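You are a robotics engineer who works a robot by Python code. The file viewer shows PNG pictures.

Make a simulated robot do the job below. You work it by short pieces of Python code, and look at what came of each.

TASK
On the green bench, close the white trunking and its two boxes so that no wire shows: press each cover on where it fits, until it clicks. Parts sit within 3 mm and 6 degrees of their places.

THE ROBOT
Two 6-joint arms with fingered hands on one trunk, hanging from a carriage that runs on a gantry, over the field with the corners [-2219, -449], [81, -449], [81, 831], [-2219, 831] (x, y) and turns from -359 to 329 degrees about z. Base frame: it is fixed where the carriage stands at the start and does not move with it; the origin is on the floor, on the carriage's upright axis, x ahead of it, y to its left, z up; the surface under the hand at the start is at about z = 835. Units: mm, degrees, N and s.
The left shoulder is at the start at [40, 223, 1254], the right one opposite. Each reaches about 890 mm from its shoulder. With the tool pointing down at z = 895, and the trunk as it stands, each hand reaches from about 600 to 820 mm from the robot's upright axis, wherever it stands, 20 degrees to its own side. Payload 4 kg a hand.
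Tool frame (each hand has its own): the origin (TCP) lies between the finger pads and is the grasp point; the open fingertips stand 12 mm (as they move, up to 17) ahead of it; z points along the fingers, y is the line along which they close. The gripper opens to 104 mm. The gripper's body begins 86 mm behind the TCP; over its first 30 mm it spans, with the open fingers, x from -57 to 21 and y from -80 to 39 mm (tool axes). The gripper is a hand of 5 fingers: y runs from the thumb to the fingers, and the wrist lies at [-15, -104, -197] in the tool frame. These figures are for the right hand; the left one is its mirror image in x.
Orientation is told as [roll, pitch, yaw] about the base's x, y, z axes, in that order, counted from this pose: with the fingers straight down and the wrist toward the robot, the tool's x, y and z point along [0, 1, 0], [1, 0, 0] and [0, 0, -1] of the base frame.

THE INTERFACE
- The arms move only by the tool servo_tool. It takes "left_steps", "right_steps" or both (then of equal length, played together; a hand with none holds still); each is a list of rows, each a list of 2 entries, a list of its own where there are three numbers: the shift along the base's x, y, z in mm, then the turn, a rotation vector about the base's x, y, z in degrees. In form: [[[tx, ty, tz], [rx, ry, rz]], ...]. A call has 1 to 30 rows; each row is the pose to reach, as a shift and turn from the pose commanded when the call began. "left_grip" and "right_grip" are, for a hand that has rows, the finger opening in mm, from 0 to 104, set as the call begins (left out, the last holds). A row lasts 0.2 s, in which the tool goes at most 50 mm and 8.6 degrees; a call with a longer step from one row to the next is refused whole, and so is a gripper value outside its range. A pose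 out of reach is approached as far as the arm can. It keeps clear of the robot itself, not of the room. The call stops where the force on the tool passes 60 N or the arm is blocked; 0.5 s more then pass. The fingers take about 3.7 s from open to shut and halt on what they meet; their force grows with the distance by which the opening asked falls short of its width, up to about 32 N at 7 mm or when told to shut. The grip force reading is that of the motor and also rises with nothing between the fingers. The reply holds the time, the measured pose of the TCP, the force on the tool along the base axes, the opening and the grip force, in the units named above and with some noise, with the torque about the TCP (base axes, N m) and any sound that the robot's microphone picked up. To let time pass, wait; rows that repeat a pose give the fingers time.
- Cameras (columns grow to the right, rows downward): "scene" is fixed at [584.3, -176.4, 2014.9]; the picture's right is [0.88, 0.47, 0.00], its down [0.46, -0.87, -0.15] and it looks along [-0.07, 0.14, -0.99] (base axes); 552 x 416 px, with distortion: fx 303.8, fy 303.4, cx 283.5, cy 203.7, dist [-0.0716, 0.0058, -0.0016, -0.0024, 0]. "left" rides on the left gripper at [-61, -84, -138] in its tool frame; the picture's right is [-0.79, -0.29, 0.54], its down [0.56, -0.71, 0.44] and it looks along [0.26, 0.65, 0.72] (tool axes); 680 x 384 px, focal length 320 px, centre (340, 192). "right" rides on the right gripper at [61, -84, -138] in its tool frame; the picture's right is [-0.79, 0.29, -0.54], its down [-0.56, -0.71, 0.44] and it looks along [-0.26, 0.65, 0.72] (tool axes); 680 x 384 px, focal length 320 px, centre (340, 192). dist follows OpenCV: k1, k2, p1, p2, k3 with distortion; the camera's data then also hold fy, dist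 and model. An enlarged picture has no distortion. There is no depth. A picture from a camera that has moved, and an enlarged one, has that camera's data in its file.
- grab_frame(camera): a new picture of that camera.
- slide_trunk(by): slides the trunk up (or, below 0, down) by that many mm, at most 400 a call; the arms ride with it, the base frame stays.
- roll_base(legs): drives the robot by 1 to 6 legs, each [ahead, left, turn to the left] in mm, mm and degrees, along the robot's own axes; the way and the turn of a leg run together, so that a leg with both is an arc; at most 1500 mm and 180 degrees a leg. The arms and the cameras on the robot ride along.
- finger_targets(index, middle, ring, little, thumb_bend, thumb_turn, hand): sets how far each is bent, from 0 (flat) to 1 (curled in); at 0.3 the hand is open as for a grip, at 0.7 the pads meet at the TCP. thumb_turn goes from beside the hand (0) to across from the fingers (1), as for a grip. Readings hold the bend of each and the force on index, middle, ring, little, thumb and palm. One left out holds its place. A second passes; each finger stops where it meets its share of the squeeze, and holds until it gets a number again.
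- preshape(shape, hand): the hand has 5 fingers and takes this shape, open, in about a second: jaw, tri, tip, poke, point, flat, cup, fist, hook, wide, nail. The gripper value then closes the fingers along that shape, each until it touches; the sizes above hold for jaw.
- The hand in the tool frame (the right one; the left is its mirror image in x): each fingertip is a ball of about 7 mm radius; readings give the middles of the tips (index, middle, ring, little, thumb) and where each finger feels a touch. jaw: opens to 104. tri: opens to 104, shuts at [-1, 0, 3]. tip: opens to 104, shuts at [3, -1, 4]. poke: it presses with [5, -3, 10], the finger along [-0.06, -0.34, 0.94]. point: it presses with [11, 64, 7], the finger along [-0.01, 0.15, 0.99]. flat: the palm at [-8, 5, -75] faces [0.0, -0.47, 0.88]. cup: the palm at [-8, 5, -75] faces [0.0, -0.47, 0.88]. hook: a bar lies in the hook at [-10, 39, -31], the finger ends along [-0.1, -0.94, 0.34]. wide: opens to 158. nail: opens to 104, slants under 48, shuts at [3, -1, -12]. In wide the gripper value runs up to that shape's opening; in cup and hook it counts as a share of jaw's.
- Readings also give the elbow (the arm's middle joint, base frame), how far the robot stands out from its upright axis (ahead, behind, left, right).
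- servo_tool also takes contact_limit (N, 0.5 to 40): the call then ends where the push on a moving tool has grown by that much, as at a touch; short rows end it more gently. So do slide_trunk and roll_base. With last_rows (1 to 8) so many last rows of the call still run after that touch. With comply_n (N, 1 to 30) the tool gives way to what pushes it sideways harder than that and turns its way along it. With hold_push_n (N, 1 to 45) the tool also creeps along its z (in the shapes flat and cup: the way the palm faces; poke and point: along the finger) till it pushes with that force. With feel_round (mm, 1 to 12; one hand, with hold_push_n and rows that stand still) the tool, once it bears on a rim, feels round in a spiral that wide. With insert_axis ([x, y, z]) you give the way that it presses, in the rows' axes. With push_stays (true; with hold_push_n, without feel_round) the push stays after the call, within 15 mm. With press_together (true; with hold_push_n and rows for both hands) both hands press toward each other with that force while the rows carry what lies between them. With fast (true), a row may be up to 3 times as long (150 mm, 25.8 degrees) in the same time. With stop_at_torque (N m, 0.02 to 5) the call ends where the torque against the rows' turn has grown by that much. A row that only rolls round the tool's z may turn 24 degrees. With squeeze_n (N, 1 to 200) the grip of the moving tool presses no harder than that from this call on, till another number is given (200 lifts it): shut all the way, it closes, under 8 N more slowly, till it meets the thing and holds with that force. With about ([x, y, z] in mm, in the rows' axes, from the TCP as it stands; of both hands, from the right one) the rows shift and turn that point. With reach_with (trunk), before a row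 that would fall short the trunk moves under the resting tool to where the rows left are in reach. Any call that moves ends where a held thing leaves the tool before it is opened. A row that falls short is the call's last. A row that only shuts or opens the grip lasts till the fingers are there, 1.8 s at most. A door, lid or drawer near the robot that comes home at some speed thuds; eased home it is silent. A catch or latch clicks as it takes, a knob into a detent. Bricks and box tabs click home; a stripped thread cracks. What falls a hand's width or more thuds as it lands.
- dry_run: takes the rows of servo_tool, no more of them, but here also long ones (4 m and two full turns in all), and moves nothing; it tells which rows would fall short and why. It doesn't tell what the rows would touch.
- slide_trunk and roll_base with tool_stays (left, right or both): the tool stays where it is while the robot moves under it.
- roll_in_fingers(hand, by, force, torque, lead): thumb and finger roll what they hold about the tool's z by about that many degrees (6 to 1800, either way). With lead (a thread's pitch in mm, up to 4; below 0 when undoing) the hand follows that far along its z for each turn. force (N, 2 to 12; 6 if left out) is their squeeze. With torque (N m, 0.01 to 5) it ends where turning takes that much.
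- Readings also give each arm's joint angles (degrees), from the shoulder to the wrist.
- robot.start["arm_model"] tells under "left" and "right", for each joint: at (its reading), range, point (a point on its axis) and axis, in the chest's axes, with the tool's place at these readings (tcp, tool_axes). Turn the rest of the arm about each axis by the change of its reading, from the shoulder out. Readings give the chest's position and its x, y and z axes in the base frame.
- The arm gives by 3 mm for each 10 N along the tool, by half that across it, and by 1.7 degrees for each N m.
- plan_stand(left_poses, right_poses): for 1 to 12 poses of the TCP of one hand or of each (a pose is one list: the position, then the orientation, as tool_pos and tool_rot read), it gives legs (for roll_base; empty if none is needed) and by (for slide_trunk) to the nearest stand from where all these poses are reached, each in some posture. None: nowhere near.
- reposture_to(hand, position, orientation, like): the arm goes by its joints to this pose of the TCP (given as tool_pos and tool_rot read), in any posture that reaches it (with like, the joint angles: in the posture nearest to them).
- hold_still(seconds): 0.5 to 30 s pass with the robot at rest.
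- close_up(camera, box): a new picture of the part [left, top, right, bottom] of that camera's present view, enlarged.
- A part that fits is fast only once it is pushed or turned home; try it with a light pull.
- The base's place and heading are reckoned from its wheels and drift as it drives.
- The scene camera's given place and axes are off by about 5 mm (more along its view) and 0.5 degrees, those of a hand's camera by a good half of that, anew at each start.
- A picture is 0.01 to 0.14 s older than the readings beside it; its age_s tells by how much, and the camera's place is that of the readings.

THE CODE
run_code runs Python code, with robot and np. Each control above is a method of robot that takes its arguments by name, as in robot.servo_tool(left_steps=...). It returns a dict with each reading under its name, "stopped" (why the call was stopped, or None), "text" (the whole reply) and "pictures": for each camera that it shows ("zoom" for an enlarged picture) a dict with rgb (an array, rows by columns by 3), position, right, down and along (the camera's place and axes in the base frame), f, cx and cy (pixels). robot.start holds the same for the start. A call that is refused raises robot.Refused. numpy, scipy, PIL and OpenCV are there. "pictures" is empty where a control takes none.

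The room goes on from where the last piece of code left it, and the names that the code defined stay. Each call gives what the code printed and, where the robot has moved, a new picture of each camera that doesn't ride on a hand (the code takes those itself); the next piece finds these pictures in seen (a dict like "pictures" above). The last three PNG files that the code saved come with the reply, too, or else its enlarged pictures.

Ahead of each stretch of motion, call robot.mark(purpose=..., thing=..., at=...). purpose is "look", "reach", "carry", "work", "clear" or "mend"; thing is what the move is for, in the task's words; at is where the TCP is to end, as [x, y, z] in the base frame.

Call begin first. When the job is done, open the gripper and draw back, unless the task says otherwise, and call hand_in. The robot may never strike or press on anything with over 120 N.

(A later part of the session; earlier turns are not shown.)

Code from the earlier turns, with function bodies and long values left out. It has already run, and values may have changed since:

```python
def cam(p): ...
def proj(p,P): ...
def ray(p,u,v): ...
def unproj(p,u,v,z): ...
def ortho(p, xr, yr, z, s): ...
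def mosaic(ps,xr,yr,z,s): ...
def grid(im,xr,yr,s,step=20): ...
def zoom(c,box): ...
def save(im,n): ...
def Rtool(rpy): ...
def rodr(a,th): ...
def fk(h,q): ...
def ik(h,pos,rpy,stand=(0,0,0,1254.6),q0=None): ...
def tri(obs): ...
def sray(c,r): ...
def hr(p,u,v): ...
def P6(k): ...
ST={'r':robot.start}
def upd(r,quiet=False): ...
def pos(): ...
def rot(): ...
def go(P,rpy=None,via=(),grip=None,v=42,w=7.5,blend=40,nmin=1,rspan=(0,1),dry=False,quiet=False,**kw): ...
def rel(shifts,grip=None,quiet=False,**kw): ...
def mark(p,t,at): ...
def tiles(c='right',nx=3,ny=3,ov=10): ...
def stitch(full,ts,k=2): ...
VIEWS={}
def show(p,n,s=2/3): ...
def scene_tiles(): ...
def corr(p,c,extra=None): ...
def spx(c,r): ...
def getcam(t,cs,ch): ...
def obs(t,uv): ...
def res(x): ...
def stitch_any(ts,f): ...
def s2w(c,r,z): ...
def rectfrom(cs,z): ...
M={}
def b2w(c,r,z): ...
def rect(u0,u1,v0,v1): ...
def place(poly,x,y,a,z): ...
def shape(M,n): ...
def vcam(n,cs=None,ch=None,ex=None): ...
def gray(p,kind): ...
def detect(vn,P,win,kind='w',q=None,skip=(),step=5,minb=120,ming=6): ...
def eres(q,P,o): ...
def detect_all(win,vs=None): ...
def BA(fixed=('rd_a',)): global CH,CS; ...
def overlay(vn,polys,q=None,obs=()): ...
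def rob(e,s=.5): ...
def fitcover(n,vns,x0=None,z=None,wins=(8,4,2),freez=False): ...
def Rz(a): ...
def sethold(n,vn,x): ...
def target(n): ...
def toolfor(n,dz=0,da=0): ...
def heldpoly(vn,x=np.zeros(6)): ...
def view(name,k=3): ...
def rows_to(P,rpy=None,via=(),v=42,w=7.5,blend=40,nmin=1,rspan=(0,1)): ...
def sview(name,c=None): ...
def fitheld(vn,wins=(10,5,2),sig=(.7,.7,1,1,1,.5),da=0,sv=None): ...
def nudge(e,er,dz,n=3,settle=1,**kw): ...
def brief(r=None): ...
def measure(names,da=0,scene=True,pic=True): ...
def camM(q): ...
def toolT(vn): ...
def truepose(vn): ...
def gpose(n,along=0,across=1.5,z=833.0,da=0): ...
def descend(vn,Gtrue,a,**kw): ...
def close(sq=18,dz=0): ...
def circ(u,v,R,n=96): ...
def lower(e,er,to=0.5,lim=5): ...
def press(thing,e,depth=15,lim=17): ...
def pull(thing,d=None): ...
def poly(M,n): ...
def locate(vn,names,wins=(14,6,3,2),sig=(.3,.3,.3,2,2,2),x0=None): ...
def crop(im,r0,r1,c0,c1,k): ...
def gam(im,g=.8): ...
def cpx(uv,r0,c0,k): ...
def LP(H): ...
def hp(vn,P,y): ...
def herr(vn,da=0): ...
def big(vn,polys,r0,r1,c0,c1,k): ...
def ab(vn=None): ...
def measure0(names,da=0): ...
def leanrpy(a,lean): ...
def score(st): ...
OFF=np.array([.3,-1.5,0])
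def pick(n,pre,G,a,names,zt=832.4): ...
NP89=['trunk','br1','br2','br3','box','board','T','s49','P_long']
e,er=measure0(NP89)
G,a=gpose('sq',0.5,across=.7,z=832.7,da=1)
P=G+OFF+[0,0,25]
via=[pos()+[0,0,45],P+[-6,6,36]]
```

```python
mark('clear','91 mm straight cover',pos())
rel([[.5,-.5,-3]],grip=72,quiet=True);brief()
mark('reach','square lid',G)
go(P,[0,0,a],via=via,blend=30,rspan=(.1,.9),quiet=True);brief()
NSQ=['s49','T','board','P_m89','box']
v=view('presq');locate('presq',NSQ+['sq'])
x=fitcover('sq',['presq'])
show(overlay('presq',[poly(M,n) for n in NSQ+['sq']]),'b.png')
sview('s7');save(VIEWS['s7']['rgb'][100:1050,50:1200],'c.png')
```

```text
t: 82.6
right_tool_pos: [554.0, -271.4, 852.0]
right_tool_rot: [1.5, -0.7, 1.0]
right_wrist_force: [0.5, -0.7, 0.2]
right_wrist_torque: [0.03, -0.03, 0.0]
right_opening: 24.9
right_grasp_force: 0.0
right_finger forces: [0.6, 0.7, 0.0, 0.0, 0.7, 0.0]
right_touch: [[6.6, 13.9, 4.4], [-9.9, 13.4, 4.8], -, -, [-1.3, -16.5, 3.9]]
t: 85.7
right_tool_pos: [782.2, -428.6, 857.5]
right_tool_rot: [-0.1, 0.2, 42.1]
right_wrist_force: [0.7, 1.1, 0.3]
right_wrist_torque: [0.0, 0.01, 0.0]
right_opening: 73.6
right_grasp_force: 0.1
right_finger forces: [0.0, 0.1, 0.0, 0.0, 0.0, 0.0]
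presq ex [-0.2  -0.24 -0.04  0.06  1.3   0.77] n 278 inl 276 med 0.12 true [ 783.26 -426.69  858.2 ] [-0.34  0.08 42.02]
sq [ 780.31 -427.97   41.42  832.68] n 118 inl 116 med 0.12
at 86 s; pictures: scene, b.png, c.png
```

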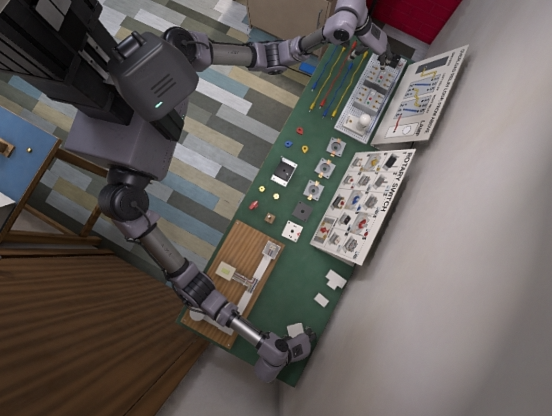

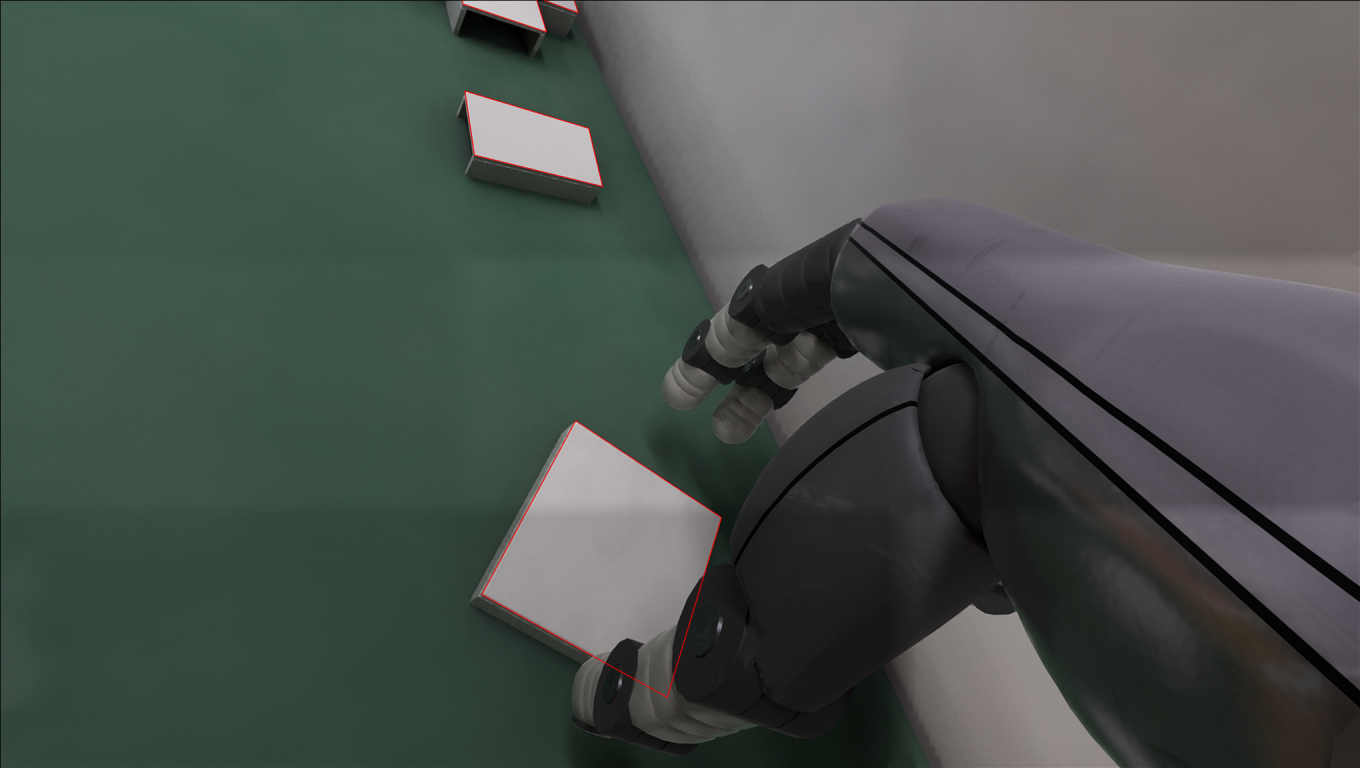

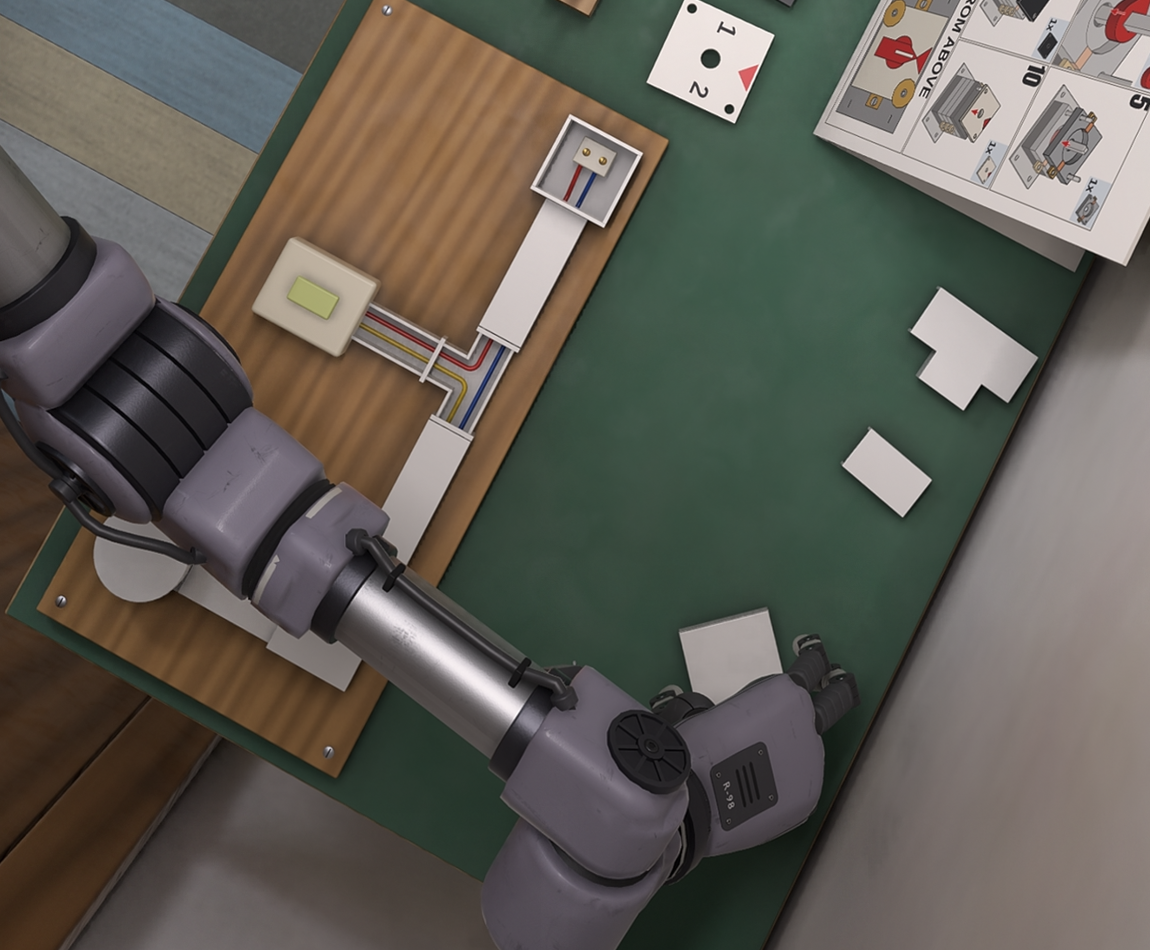

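```python
pick('sq','presq',G,a,NSQ,zt=832.6)
P,rpy=toolfor('sq',16);P=P+OFF+[0,.5,0];print(P,rpy)
via=[pos()+[0,0,70],P+[0,0,24]]
go(P,rpy,via=via,v=38,rspan=(.1,.9),dry=True)
```

```text
t: 87.1
right_tool_pos: [778.4, -427.6, 832.2]
right_tool_rot: [0.3, 0.0, 42.6]
right_wrist_force: [0.0, 0.6, 0.1]
right_wrist_torque: [0.0, -0.08, 0.02]
right_opening: 73.7
right_grasp_force: 0.0
right_finger forces: [0.0, 1.0, 0.0, 0.0, 0.1, 0.1]
right_touch: [-, [-11.4, 43.7, 12.0], -, -, -]
atsq ex [-0.2  -0.06 -0.14 -1.08  0.54  0.39] n 123 inl 123 med 0.03 true [ 777.72 -427.13  833.36] [ 0.1   0.03 42.51]
sq [ 780.25 -428.42   41.46  832.68] n 90 inl 86 med 0.23
tcp in cover frame [-1.03  2.64  0.68]
t: 89.7
right_tool_pos: [778.7, -427.6, 831.9]
right_tool_rot: [0.4, 0.0, 42.6]
right_wrist_force: [1.2, 0.4, 1.3]
right_mean force: [0.17, 0.39, 2.02]
right_wrist_torque: [0.05, -0.01, -0.03]
right_opening: 49.6
right_grasp_force: 18.3
right_finger forces: [10.2, 9.4, 0.0, 0.0, 18.0, 0.0]
right_touch: [[8.2, 28.1, 4.7], [-9.9, 27.0, 4.1], -, -, [-0.9, -31.0, 3.2]]
heldsq ex [-0.2  -0.04 -0.13 -1.14  0.51  0.42] n 123 inl 123 med 0.04 true [ 778.04 -427.12  833.09] [ 0.19 -0.01 42.52]
sq [ 778.71 -431.15   42.83  832.68] n 70 inl 69 med 0.09
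in tool [-3.43 -2.24  0.4 ]
[ 554.7  -195.59  885.94] [ 0.19 -0.01 -0.18]
14 right hand would fall short: row 12, 13, 14 (row 12: the arm would meet the robot's body; short by 12.0 mm and 0.0 degrees; the last pose is in reach with the trunk moved by 100.0 mm; with reach_with the robot looks for a place from which the rows are in reach)
right fingertips at the last pose, as now bent (base frame): [[586.0, -189.0, 882.0], [586.0, -207.0, 882.0], [549.0, -224.0, 950.0], [547.0, -239.0, 955.0], [519.0, -198.0, 883.0]]
at 90 s; pictures: scene, a.png
```

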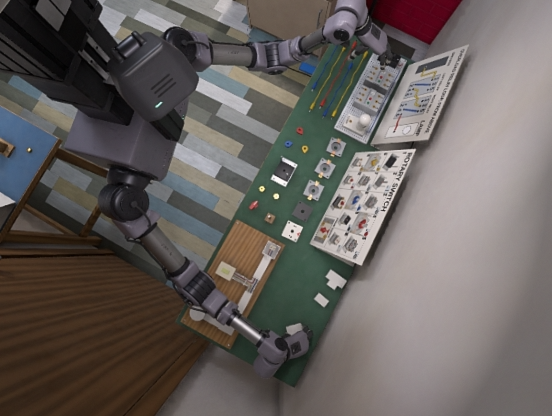

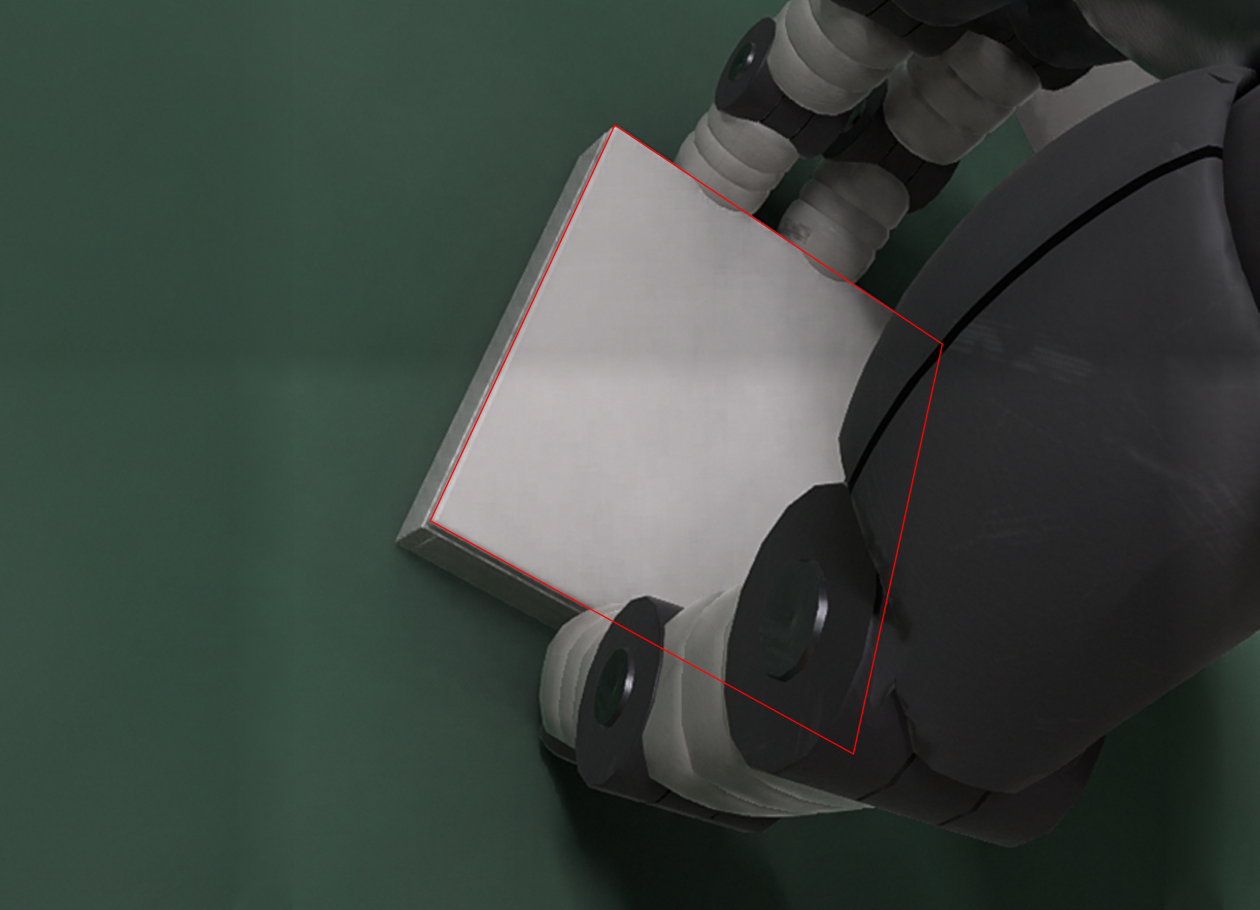

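```python
P,rpy=toolfor('sq',16,da=90);P=P+OFF+[0,.5,0];print(P,rpy)
via=[pos()+[-6,0,70],P+[0,0,24]]
go(P,rpy,via=via,v=38,rspan=(.2,.92),dry=True)
go(P+[0,0,-30],rpy,via=via,v=38,rspan=(.2,.92),dry=True)
q,e_,pts,mg=ik('right',P,rpy,(77.5,-56.2,13.7,1254.6),q0=ST['r']['right_joint angles']);print(q,e_,pts[3],mg)
```

```text
[ 549.03 -196.76  885.94] [ 0.19 -0.01 89.82]
14 every row is in reach
right fingertips at the last pose, as now bent (base frame): [[541.0, -167.0, 882.0], [559.0, -167.0, 882.0], [576.0, -204.0, 950.0], [591.0, -206.0, 955.0], [550.0, -234.0, 883.0]]
15 every row is in reach
right fingertips at the last pose, as now bent (base frame): [[541.0, -167.0, 852.0], [559.0, -167.0, 852.0], [576.0, -204.0, 920.0], [591.0, -206.0, 925.0], [550.0, -234.0, 853.0]]
[   9.67   23.06    0.    119.87   62.19 -104.63  -46.9 ] 1.7705879164665665e-13 [ 281.72 -374.66  947.59] 10.370382130130693
at 90 s; pictures: scene
```

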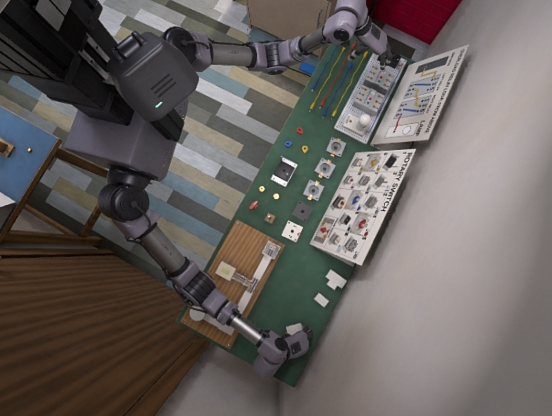

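```python
mark('carry','square lid',toolfor('sq',da=90)[0])
go(P,rpy,via=via,v=38,rspan=(.2,.92))
NSB=['box','board','P_m89','T','br1']
e,er=measure(NSB,da=90)
show(overlay(ST['vn'],[poly(M,n) for n in NSB]),'b.png');save(big('s'+ST['vn'],[heldpoly(ST['vn'])[0]],100,300,180,420,4),'c.png')
```

```text
t: 93.0
right_tool_pos: [549.7, -196.6, 885.6]
right_tool_rot: [0.1, 0.0, 90.0]
right_wrist_force: [-0.6, 0.5, -0.3]
right_wrist_torque: [0.01, 0.0, -0.02]
right_opening: 49.5
right_grasp_force: 18.1
right_bend: [0.51, 0.52, 1.0, 1.0, 0.5, 1.0]
right_finger forces: [9.1, 9.2, 0.0, 0.1, 18.3, 0.0]
right_fingertips: [[8.1, 31.8, 4.1], [-9.0, 30.8, 3.7], [-27.6, -5.4, -65.8], [-43.1, -7.1, -71.1], [-1.6, -36.1, 2.9]]
right_touch: [[7.9, 26.6, 3.9], [-10.0, 26.6, 4.0], -, -, [-1.4, -30.9, 2.6]]
right_joint angles: [9.7, 23.5, 0.0, 119.8, 62.4, -104.4, -47.0]
right_elbow: [282.6, -376.0, 947.5]
right joints allow a turn about the tool's z of: [80.0, -10.0]
robot x, y, heading: [74.6, -54.3, 13.6]
stands out: [669.0, 94.0, 487.0, 428.0]
chest position: [77.5, -56.2, 1254.6]
h21 ex [-0.14  0.87  0.51 -3.88 -1.31  6.52] n 98 inl 77 med 0.18 true [ 545.12 -199.56  892.55] [ 0.95  0.26 90.47]
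held change [ 0.39  0.05 -0.16 -0.03 -0.09  0.01] inl [(61, 66)] | cover minus target [-3.57 -3.85 22.57] rot [-0.33  1.16  0.49]
at 93 s; pictures: scene, a.png, b.png, c.png
```

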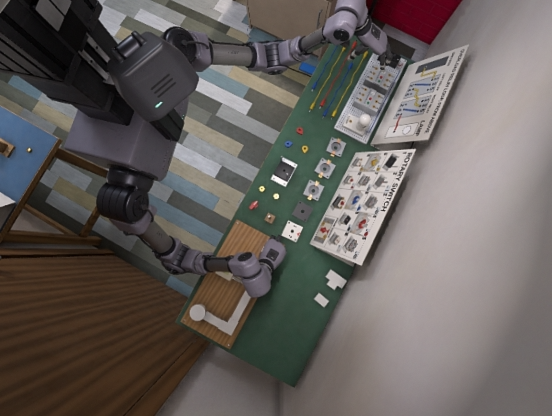

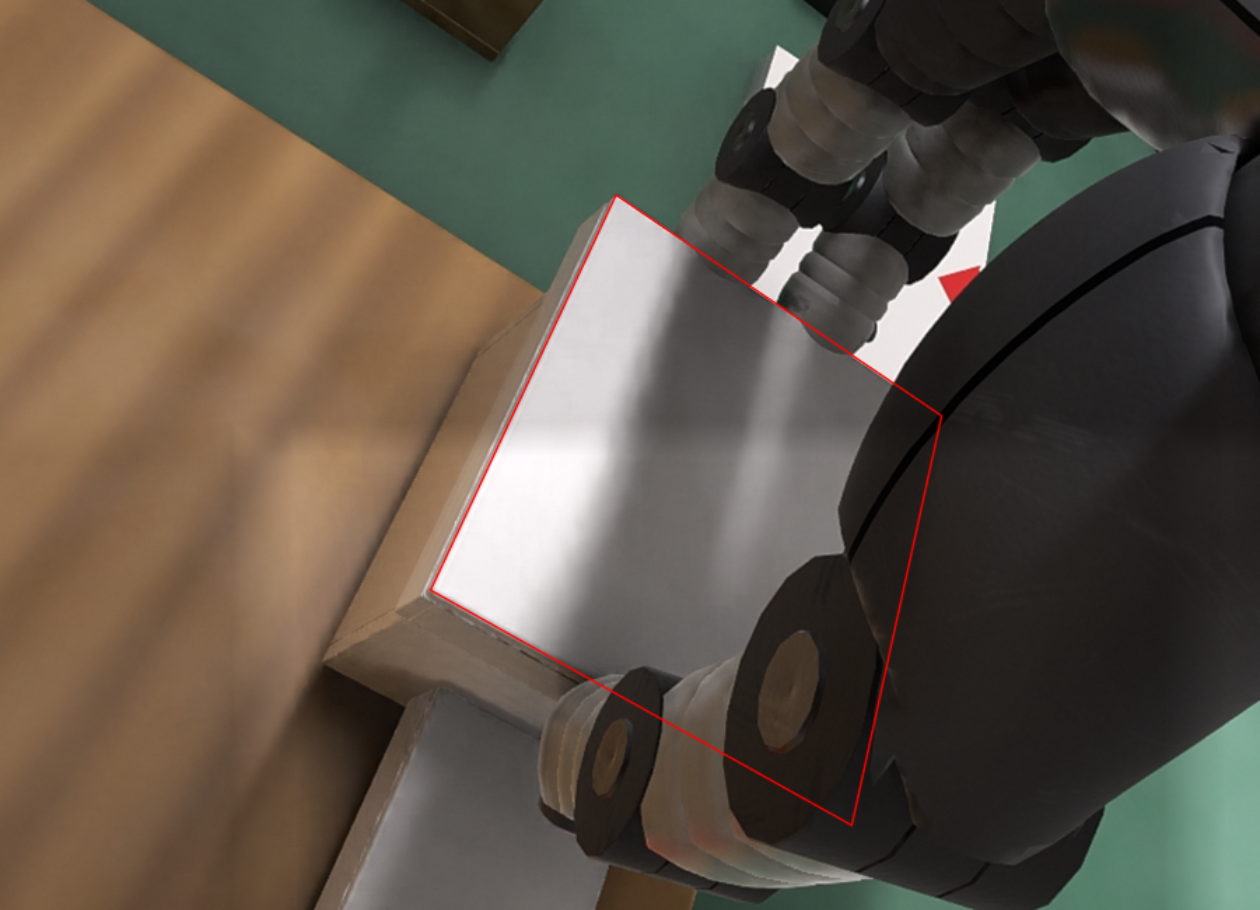

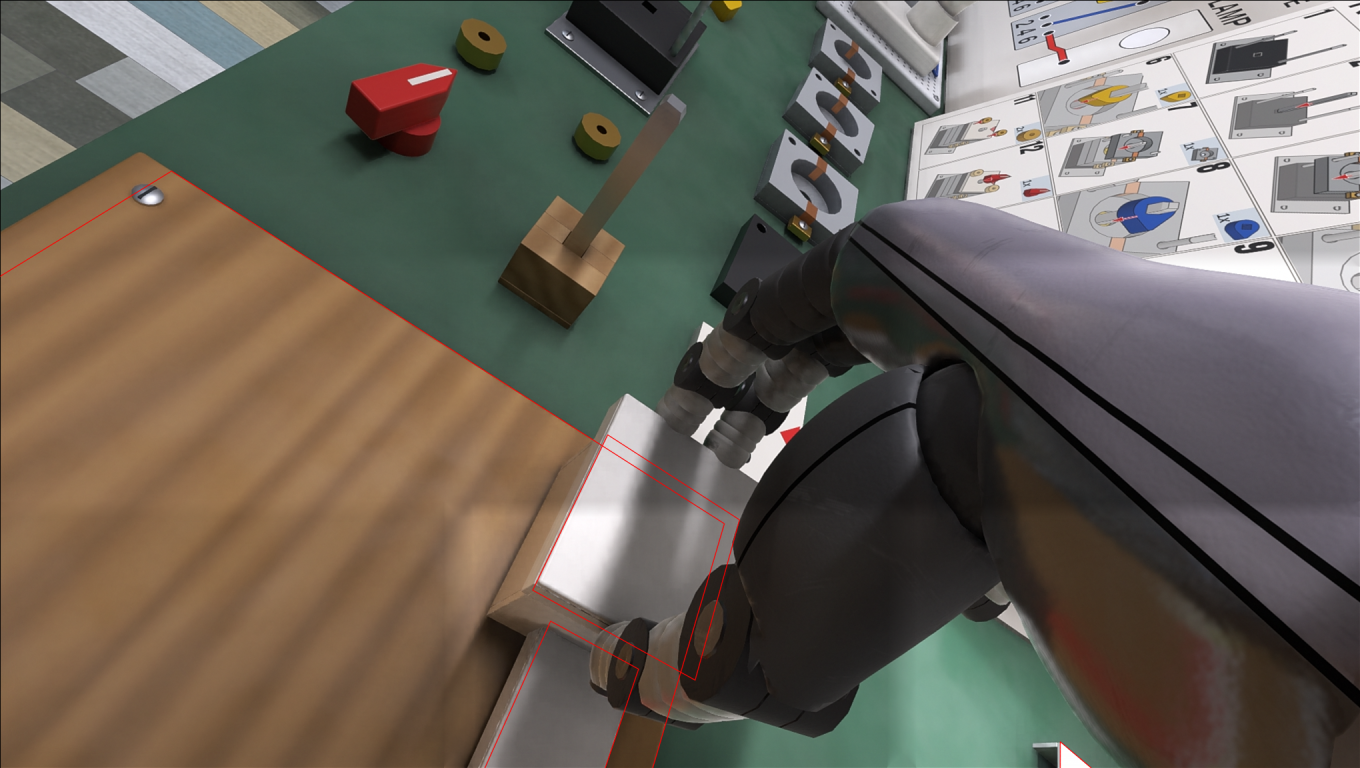

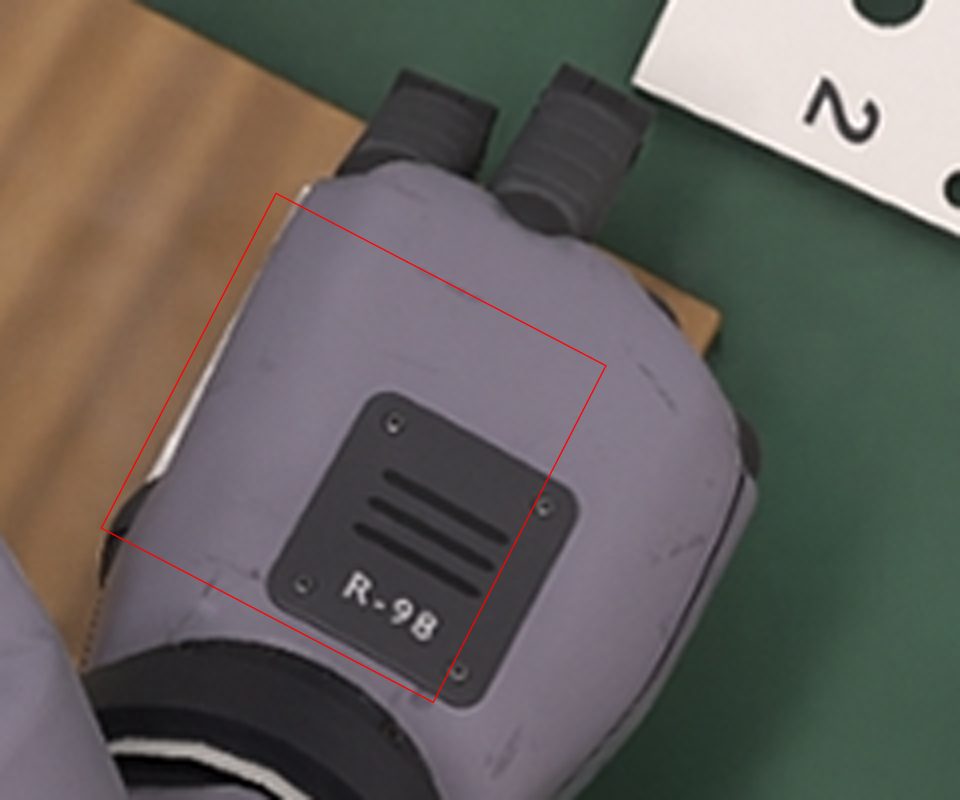

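```python
NSB=['board','P_m89','T','s49']
vn=ST['vn'];ob=locate(vn,NSB);print({n:np.bincount(o[:,0].astype(int)) for n,o in ob.items() if len(o)})
e,er=fitheld(vn,sv='s'+vn,da=90)
def boxfoot():
    B=poly(M,'box').copy();B[:,2]=M['zboard'];return B
show(overlay(vn,[poly(M,n) for n in NSB]+[boxfoot()],obs=ob.values()),'b.png');save(big('s'+vn,[heldpoly(vn)[0]],100,300,180,420,4),'c.png')
save(big(vn,[boxfoot(),poly(M,'P_m89')],620,1100,680,1080,2.5),'a.png')
```

```text
h21 ex [ 0.07  0.   -0.06 -1.    2.56  0.13] n 68 inl 68 med 0.07 true [ 547.98 -195.69  886.14] [ 0.08  0.06 89.89]
{'board': array([ 0,  1, 29,  4]), 'P_m89': array([ 0,  6,  0, 12]), 'T': array([ 0, 10,  6])}
held change [ 0.1   0.49 -0.1   0.21 -0.43 -0.72] inl [(61, 63), (25, 26)] | cover minus target [-0.93 -0.44 16.93] rot [-0.61  0.39 -0.19]
at 93 s; pictures: b.png, c.png, a.png
```

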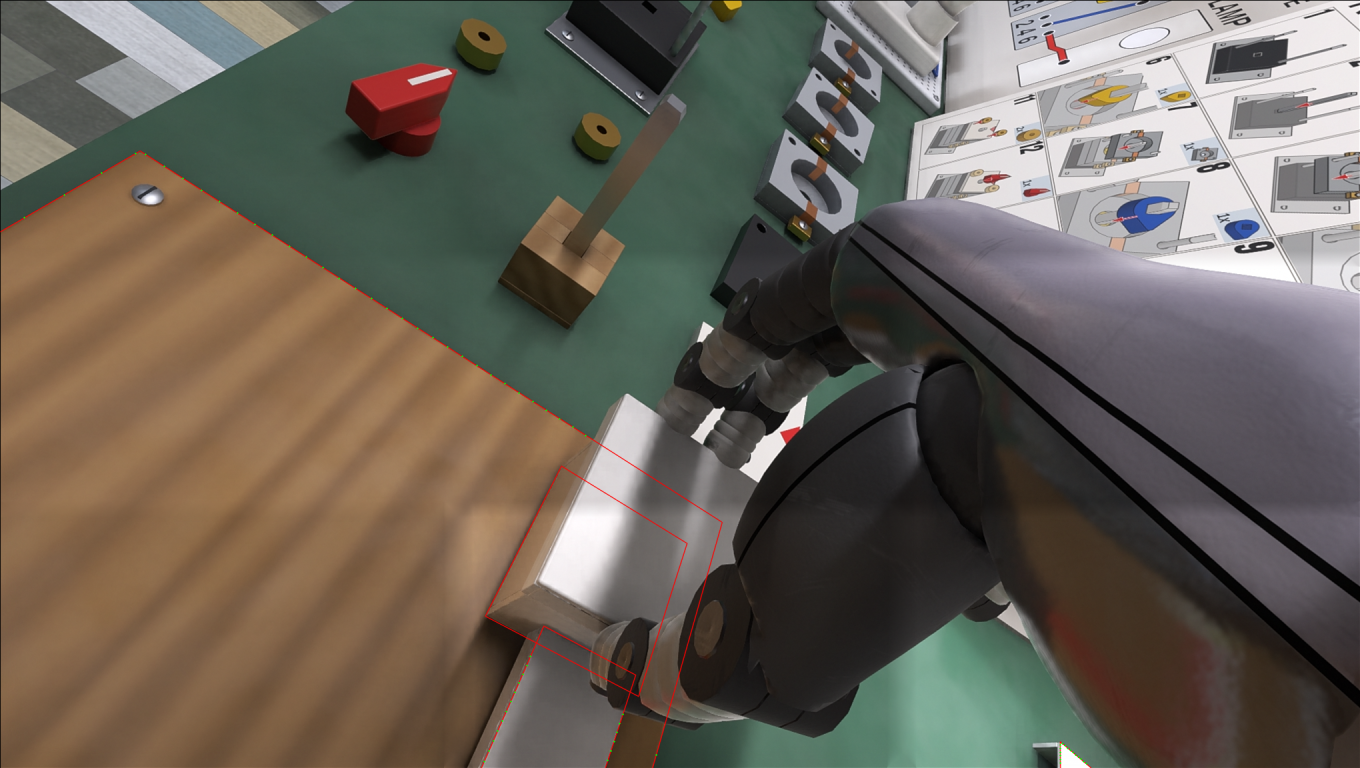

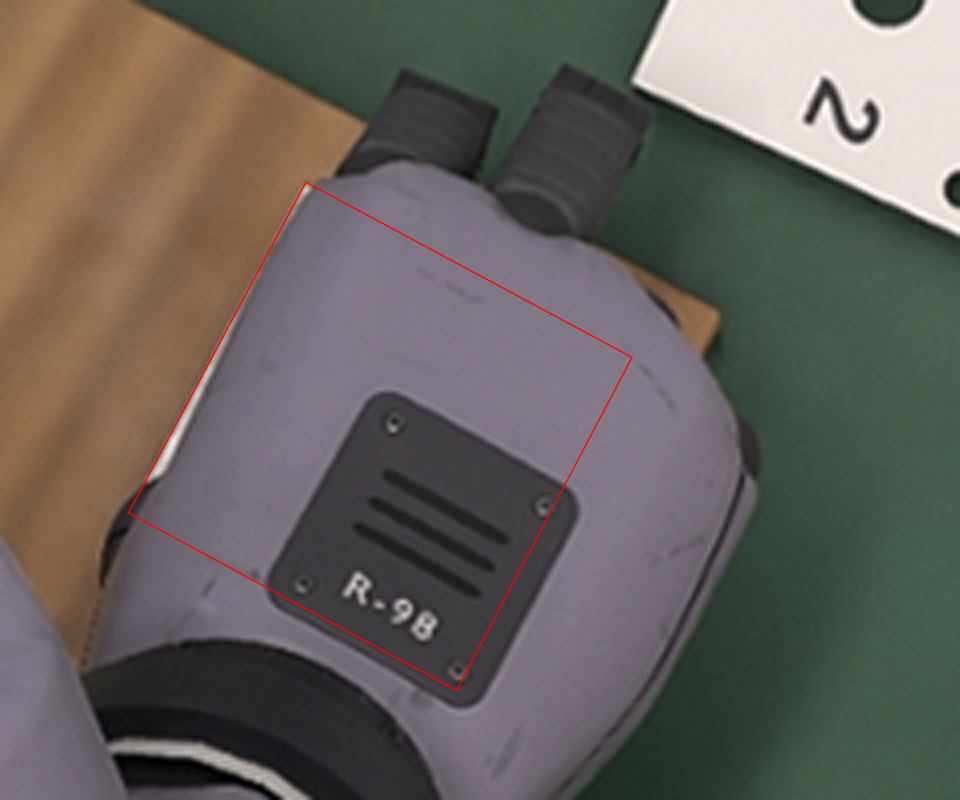

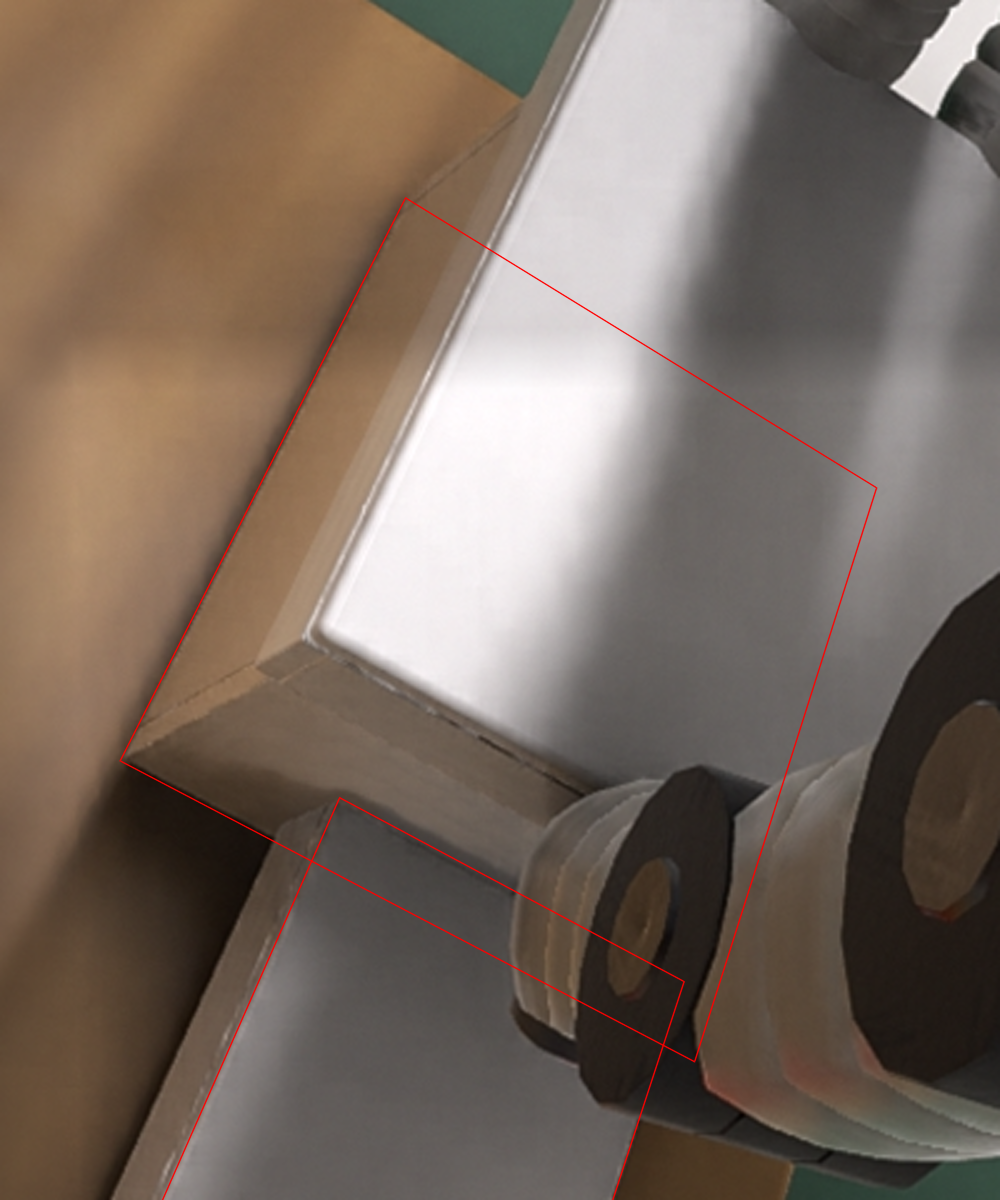

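```python
nudge(e,er*[.7,.7,.9],10,quiet=True,contact_limit=5,about=ab());brief()
e,er=measure(NSB,da=90)
```

```text
t: 94.1
right_tool_pos: [550.7, -196.2, 878.0]
right_tool_rot: [-0.3, -0.1, 89.9]
right_wrist_force: [-0.6, -0.1, -0.6]
right_wrist_torque: [-0.01, 0.02, -0.02]
right_opening: 49.5
right_grasp_force: 17.9
right_finger forces: [9.2, 9.2, 0.1, 0.0, 18.3, 0.0]
right_touch: [[7.3, 26.8, 3.8], [-10.1, 26.9, 4.1], -, -, [-1.0, -30.9, 3.7]]
h22 ex [ 0.02  0.   -0.09 -0.75  2.57 -0.56] n 68 inl 68 med 0.08 true [ 549.32 -195.28  878.74] [-0.35 -0.25 89.89]
held change [-0.14  0.05 -0.06 -0.02 -0.01 -0.05] inl [(61, 62), (19, 29)] | cover minus target [ 0.43 -0.04  9.59] rot [-0.35 -0.18 -0.25]
at 94 s; pictures: scene, a.png
```

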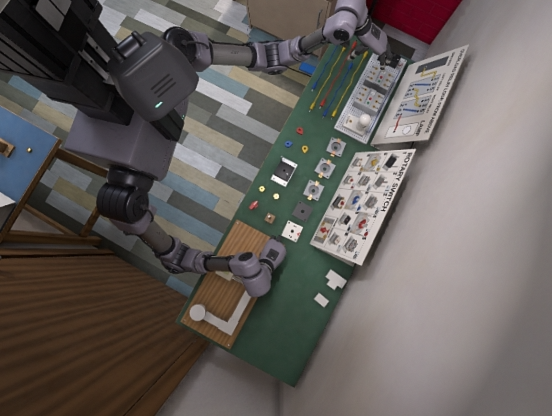

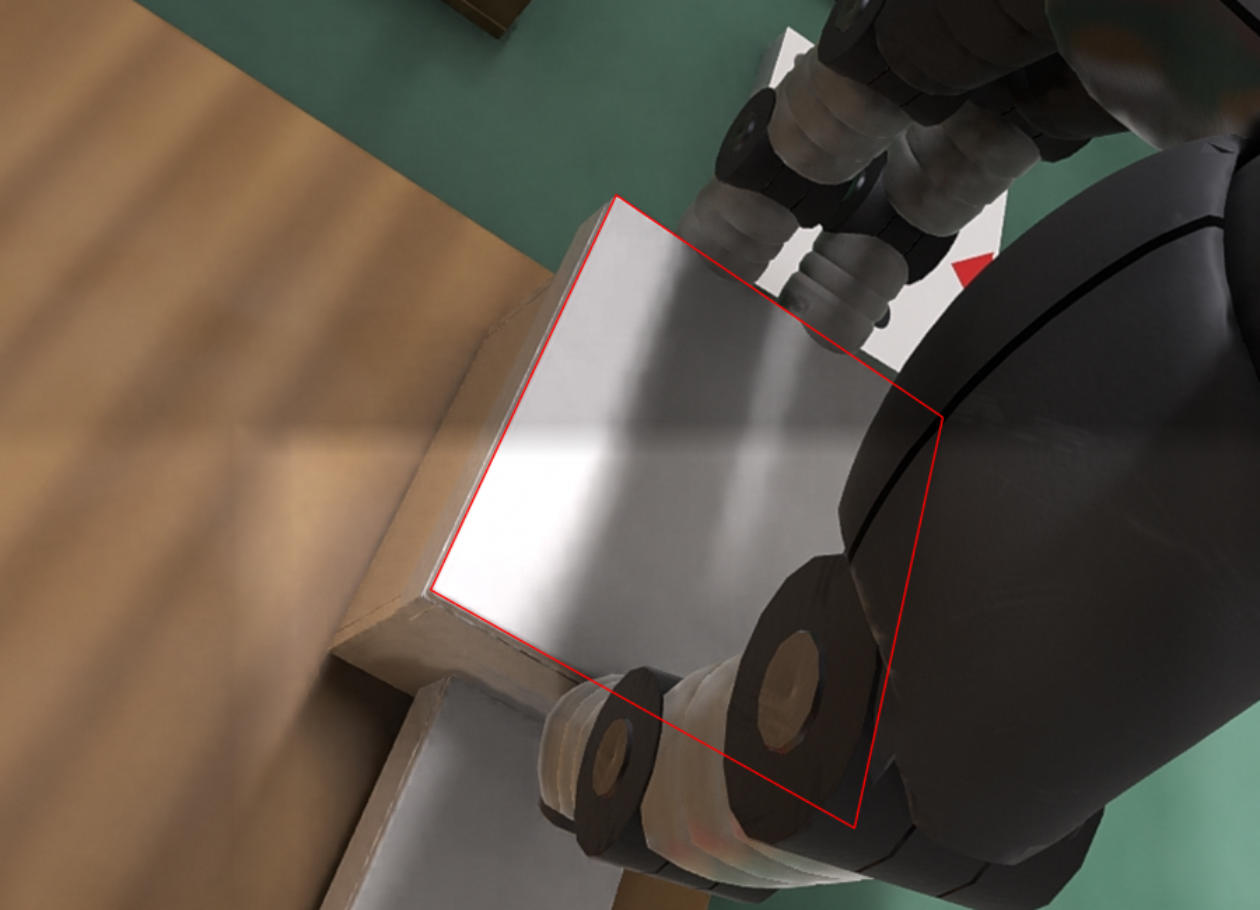

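```python
lower(e*[.8,.8,1],er*[.3,.3,.6],to=2.5,lim=4)
e,er=measure(NSB,da=90)
assert e[2]<4.5 and np.abs(er).max()<1.5
press('square lid',e)
e,er=measure(NSB,da=90)
```

```text
t: 95.1
right_tool_pos: [550.4, -196.1, 871.0]
right_tool_rot: [-0.2, -0.7, 90.0]
right_wrist_force: [0.2, 0.7, 0.7]
right_wrist_torque: [0.02, -0.02, 0.02]
right_opening: 49.0
right_grasp_force: 17.7
right_finger forces: [9.5, 9.5, 0.0, 0.1, 17.6, 0.1]
right_touch: [[8.2, 26.6, 4.3], [-9.6, 26.3, 4.3], -, -, [-0.4, -31.0, 3.1]]
h23 ex [ 0.13 -0.03 -0.08 -1.28  1.91 -0.39] n 65 inl 65 med 0.09 true [ 548.84 -195.28  871.42] [-0.18 -0.79 89.94]
held change [-0.68  0.15 -0.22  0.16 -0.17 -0.42] inl [(60, 62), (20, 29)] | cover minus target [-0.21 -0.22  2.64] rot [ 0.03 -0.69 -0.42]
t: 97.2
right_tool_pos: [551.1, -196.4, 868.0]
right_tool_rot: [-0.4, -0.9, 90.1]
right_wrist_force: [0.7, 1.5, 3.5]
right_wrist_torque: [0.03, -0.02, 0.03]
right_opening: 49.0
right_grasp_force: 18.1
right_finger forces: [9.5, 9.2, 0.1, 0.0, 17.5, 0.1]
right_touch: [[8.3, 26.9, 3.1], [-10.6, 26.6, 3.9], -, -, [-0.6, -30.8, 3.6]]
heard: snap
stopped in row 8 (right hand): the force on the tool changed by as much as was asked; the commanded pose now lies on the row's line, as far along as the tool got
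h24 ex [-0.01 -0.11 -0.12 -1.47  1.28  0.  ] n 64 inl 64 med 0.08 true [ 549.23 -194.76  868.16] [-0.41 -0.91 90.02]
held change [ 0.63  0.45 -0.03 -0.03  0.11 -0.6 ] inl [(63, 65), (14, 30)] | cover minus target [ 0.2   0.4  -0.01] rot [-0.3  -0.29 -0.37]
at 97 s; pictures: scene, a.png
```

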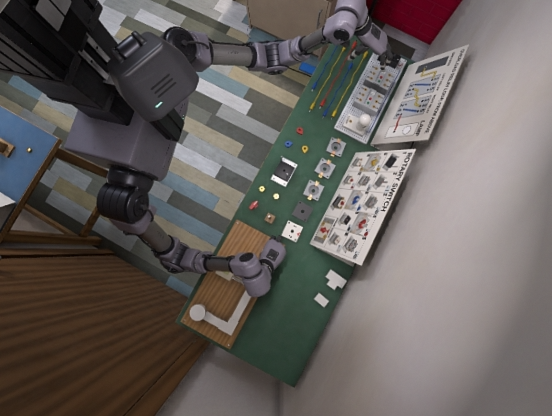

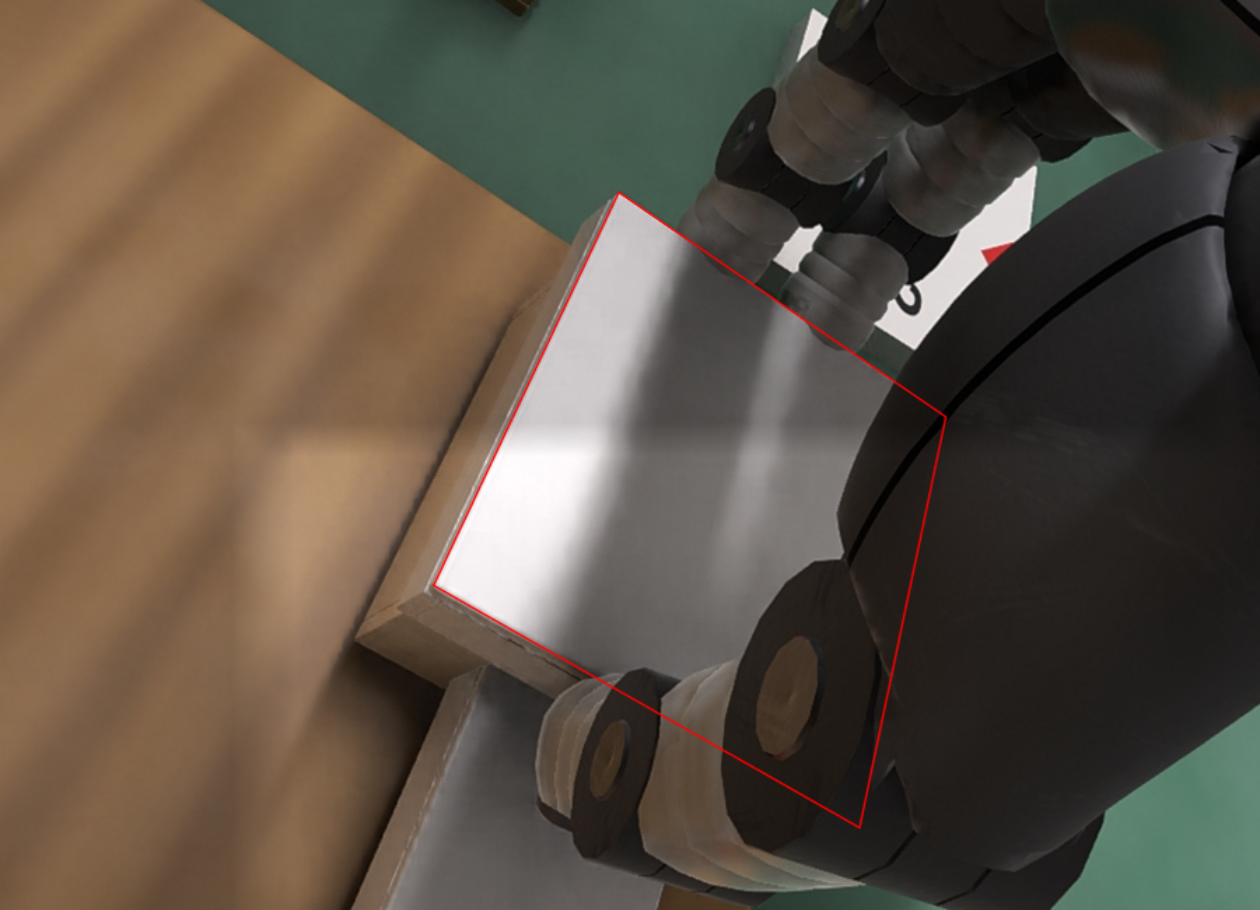

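```python
f=pull('square lid')
assert f<-1.5 and 'heard' not in ST['r']
mark('clear','square lid',pos()+[6,-2,28])
rel([[0,0,-1.5],[0,0,-1.5],[0,0,3],[1,0,15],[6,-2,26]],grip=70,quiet=True);brief()
G,a=gpose('s49',4,across=.7,z=833.5,da=1);rp=leanrpy(a,6);P=G+OFF+[-4,0,25];print(G,rp)
via=[P+[-12,3,36]]
go(P,rp,via=via,dry=True,blend=35)
go(G+OFF+[2,0,-2],rp,via=via,dry=True,blend=35)
q,e_,pts,mg=ik('right',G,rp,(77.5,-56.2,13.7,1254.6),q0=ST['r']['right_joint angles']);print(q,e_,pts[3:],mg)
```

```text
t: 98.1
right_tool_pos: [549.8, -195.9, 869.1]
right_tool_rot: [-0.2, -0.8, 90.1]
right_wrist_force: [3.0, 1.7, -3.7]
right_mean force: [3.3, 1.92, -3.14]
right_wrist_torque: [0.02, -0.02, -0.03]
right_opening: 48.8
right_grasp_force: 17.9
right_finger forces: [9.4, 8.9, 0.0, 0.0, 16.8, 0.0]
right_touch: [[8.1, 27.1, 4.1], [-9.9, 26.9, 4.6], -, -, [-1.0, -30.3, 2.3]]
t: 99.6
right_tool_pos: [557.6, -199.5, 898.4]
right_tool_rot: [0.1, -0.5, 90.0]
right_wrist_force: [-0.1, 0.7, 0.2]
right_wrist_torque: [-0.01, -0.02, 0.02]
right_opening: 70.3
right_grasp_force: 0.0
right_finger forces: [0.0, 0.1, 0.0, 0.0, 0.0, 0.0]
[ 807.5  -275.52  833.5 ] [-6.    0.   79.12]
11 every row is in reach
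right fingertips at the last pose, as now bent (base frame): [[801.0, -234.0, 852.0], [820.0, -238.0, 854.0], [820.0, -287.0, 915.0], [835.0, -292.0, 924.0], [794.0, -319.0, 854.0]]
11 every row is in reach
right fingertips at the last pose, as now bent (base frame): [[807.0, -234.0, 825.0], [826.0, -238.0, 827.0], [826.0, -287.0, 888.0], [841.0, -292.0, 897.0], [800.0, -319.0, 827.0]]
[ 57.77  19.3    0.    29.11  46.7  -79.24 -88.31] 3.428476436939014e-13 [[ 478.68 -305.01 1107.01]
 [ 576.18 -315.57 1074.39]
 [ 782.04 -377.   1031.23]
 [ 792.86 -345.38  987.58]] 27.11249133550289
at 100 s; pictures: scene
```

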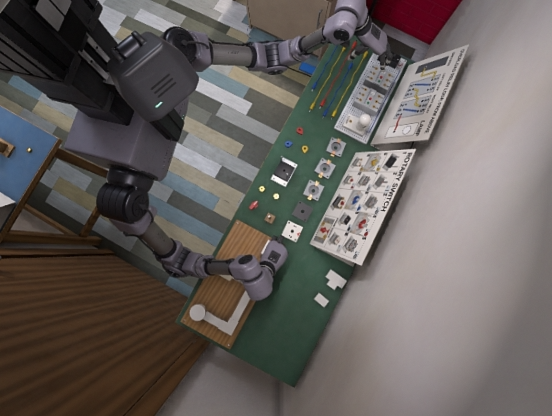

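```python
mark('reach','short straight cover',G)
go(P,rp,via=via,blend=35,grip=44,v=36)
v=view('pre49');locate('pre49',['s49','T'])
x=fitcover('s49',['pre49'])
show(overlay('pre49',[poly(M,n) for n in ['s49','T']]),'b.png')
sview('s8');save(overlay('s8',[poly(M,n) for n in['s49','T','P_sq','P_m89','P_s49']])[100:1050,150:1300],'c.png')
```

```text
t: 102.4
right_tool_pos: [802.3, -277.2, 854.8]
right_tool_rot: [-6.1, 0.2, 79.5]
right_wrist_force: [-0.1, -0.8, -0.1]
right_wrist_torque: [0.02, 0.01, -0.02]
right_opening: 43.4
right_grasp_force: 0.2
right_bend: [0.53, 0.53, 0.95, 0.96, 0.53, 1.0]
right_finger forces: [0.0, 0.1, 0.1, 0.1, 0.1, 0.1]
right_fingertips: [[8.5, 28.7, 4.8], [-10.4, 28.6, 4.0], [-26.5, -7.4, -55.9], [-41.9, -8.4, -62.6], [-0.3, -29.5, 2.8]]
right_joint angles: [52.8, 20.5, 0.0, 42.1, 47.8, -84.9, -82.4]
right_elbow: [465.1, -312.1, 1082.0]
right joints allow a turn about the tool's z of: [170.0, 0.0]
robot x, y, heading: [74.6, -54.3, 13.6]
stands out: [710.0, 94.0, 487.0, 536.0]
chest position: [77.4, -56.1, 1254.6]
pre49 ex [ 0.02 -0.29 -0.3  -1.31  2.93 -0.59] n 171 inl 165 med 0.19 true [ 802.23 -274.78  855.03] [-6.46 -0.03 79.24]
s49 [ 811.3  -276.98   77.97  833.29] n 89 inl 87 med 0.14
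at 102 s; pictures: scene, b.png, c.png
```

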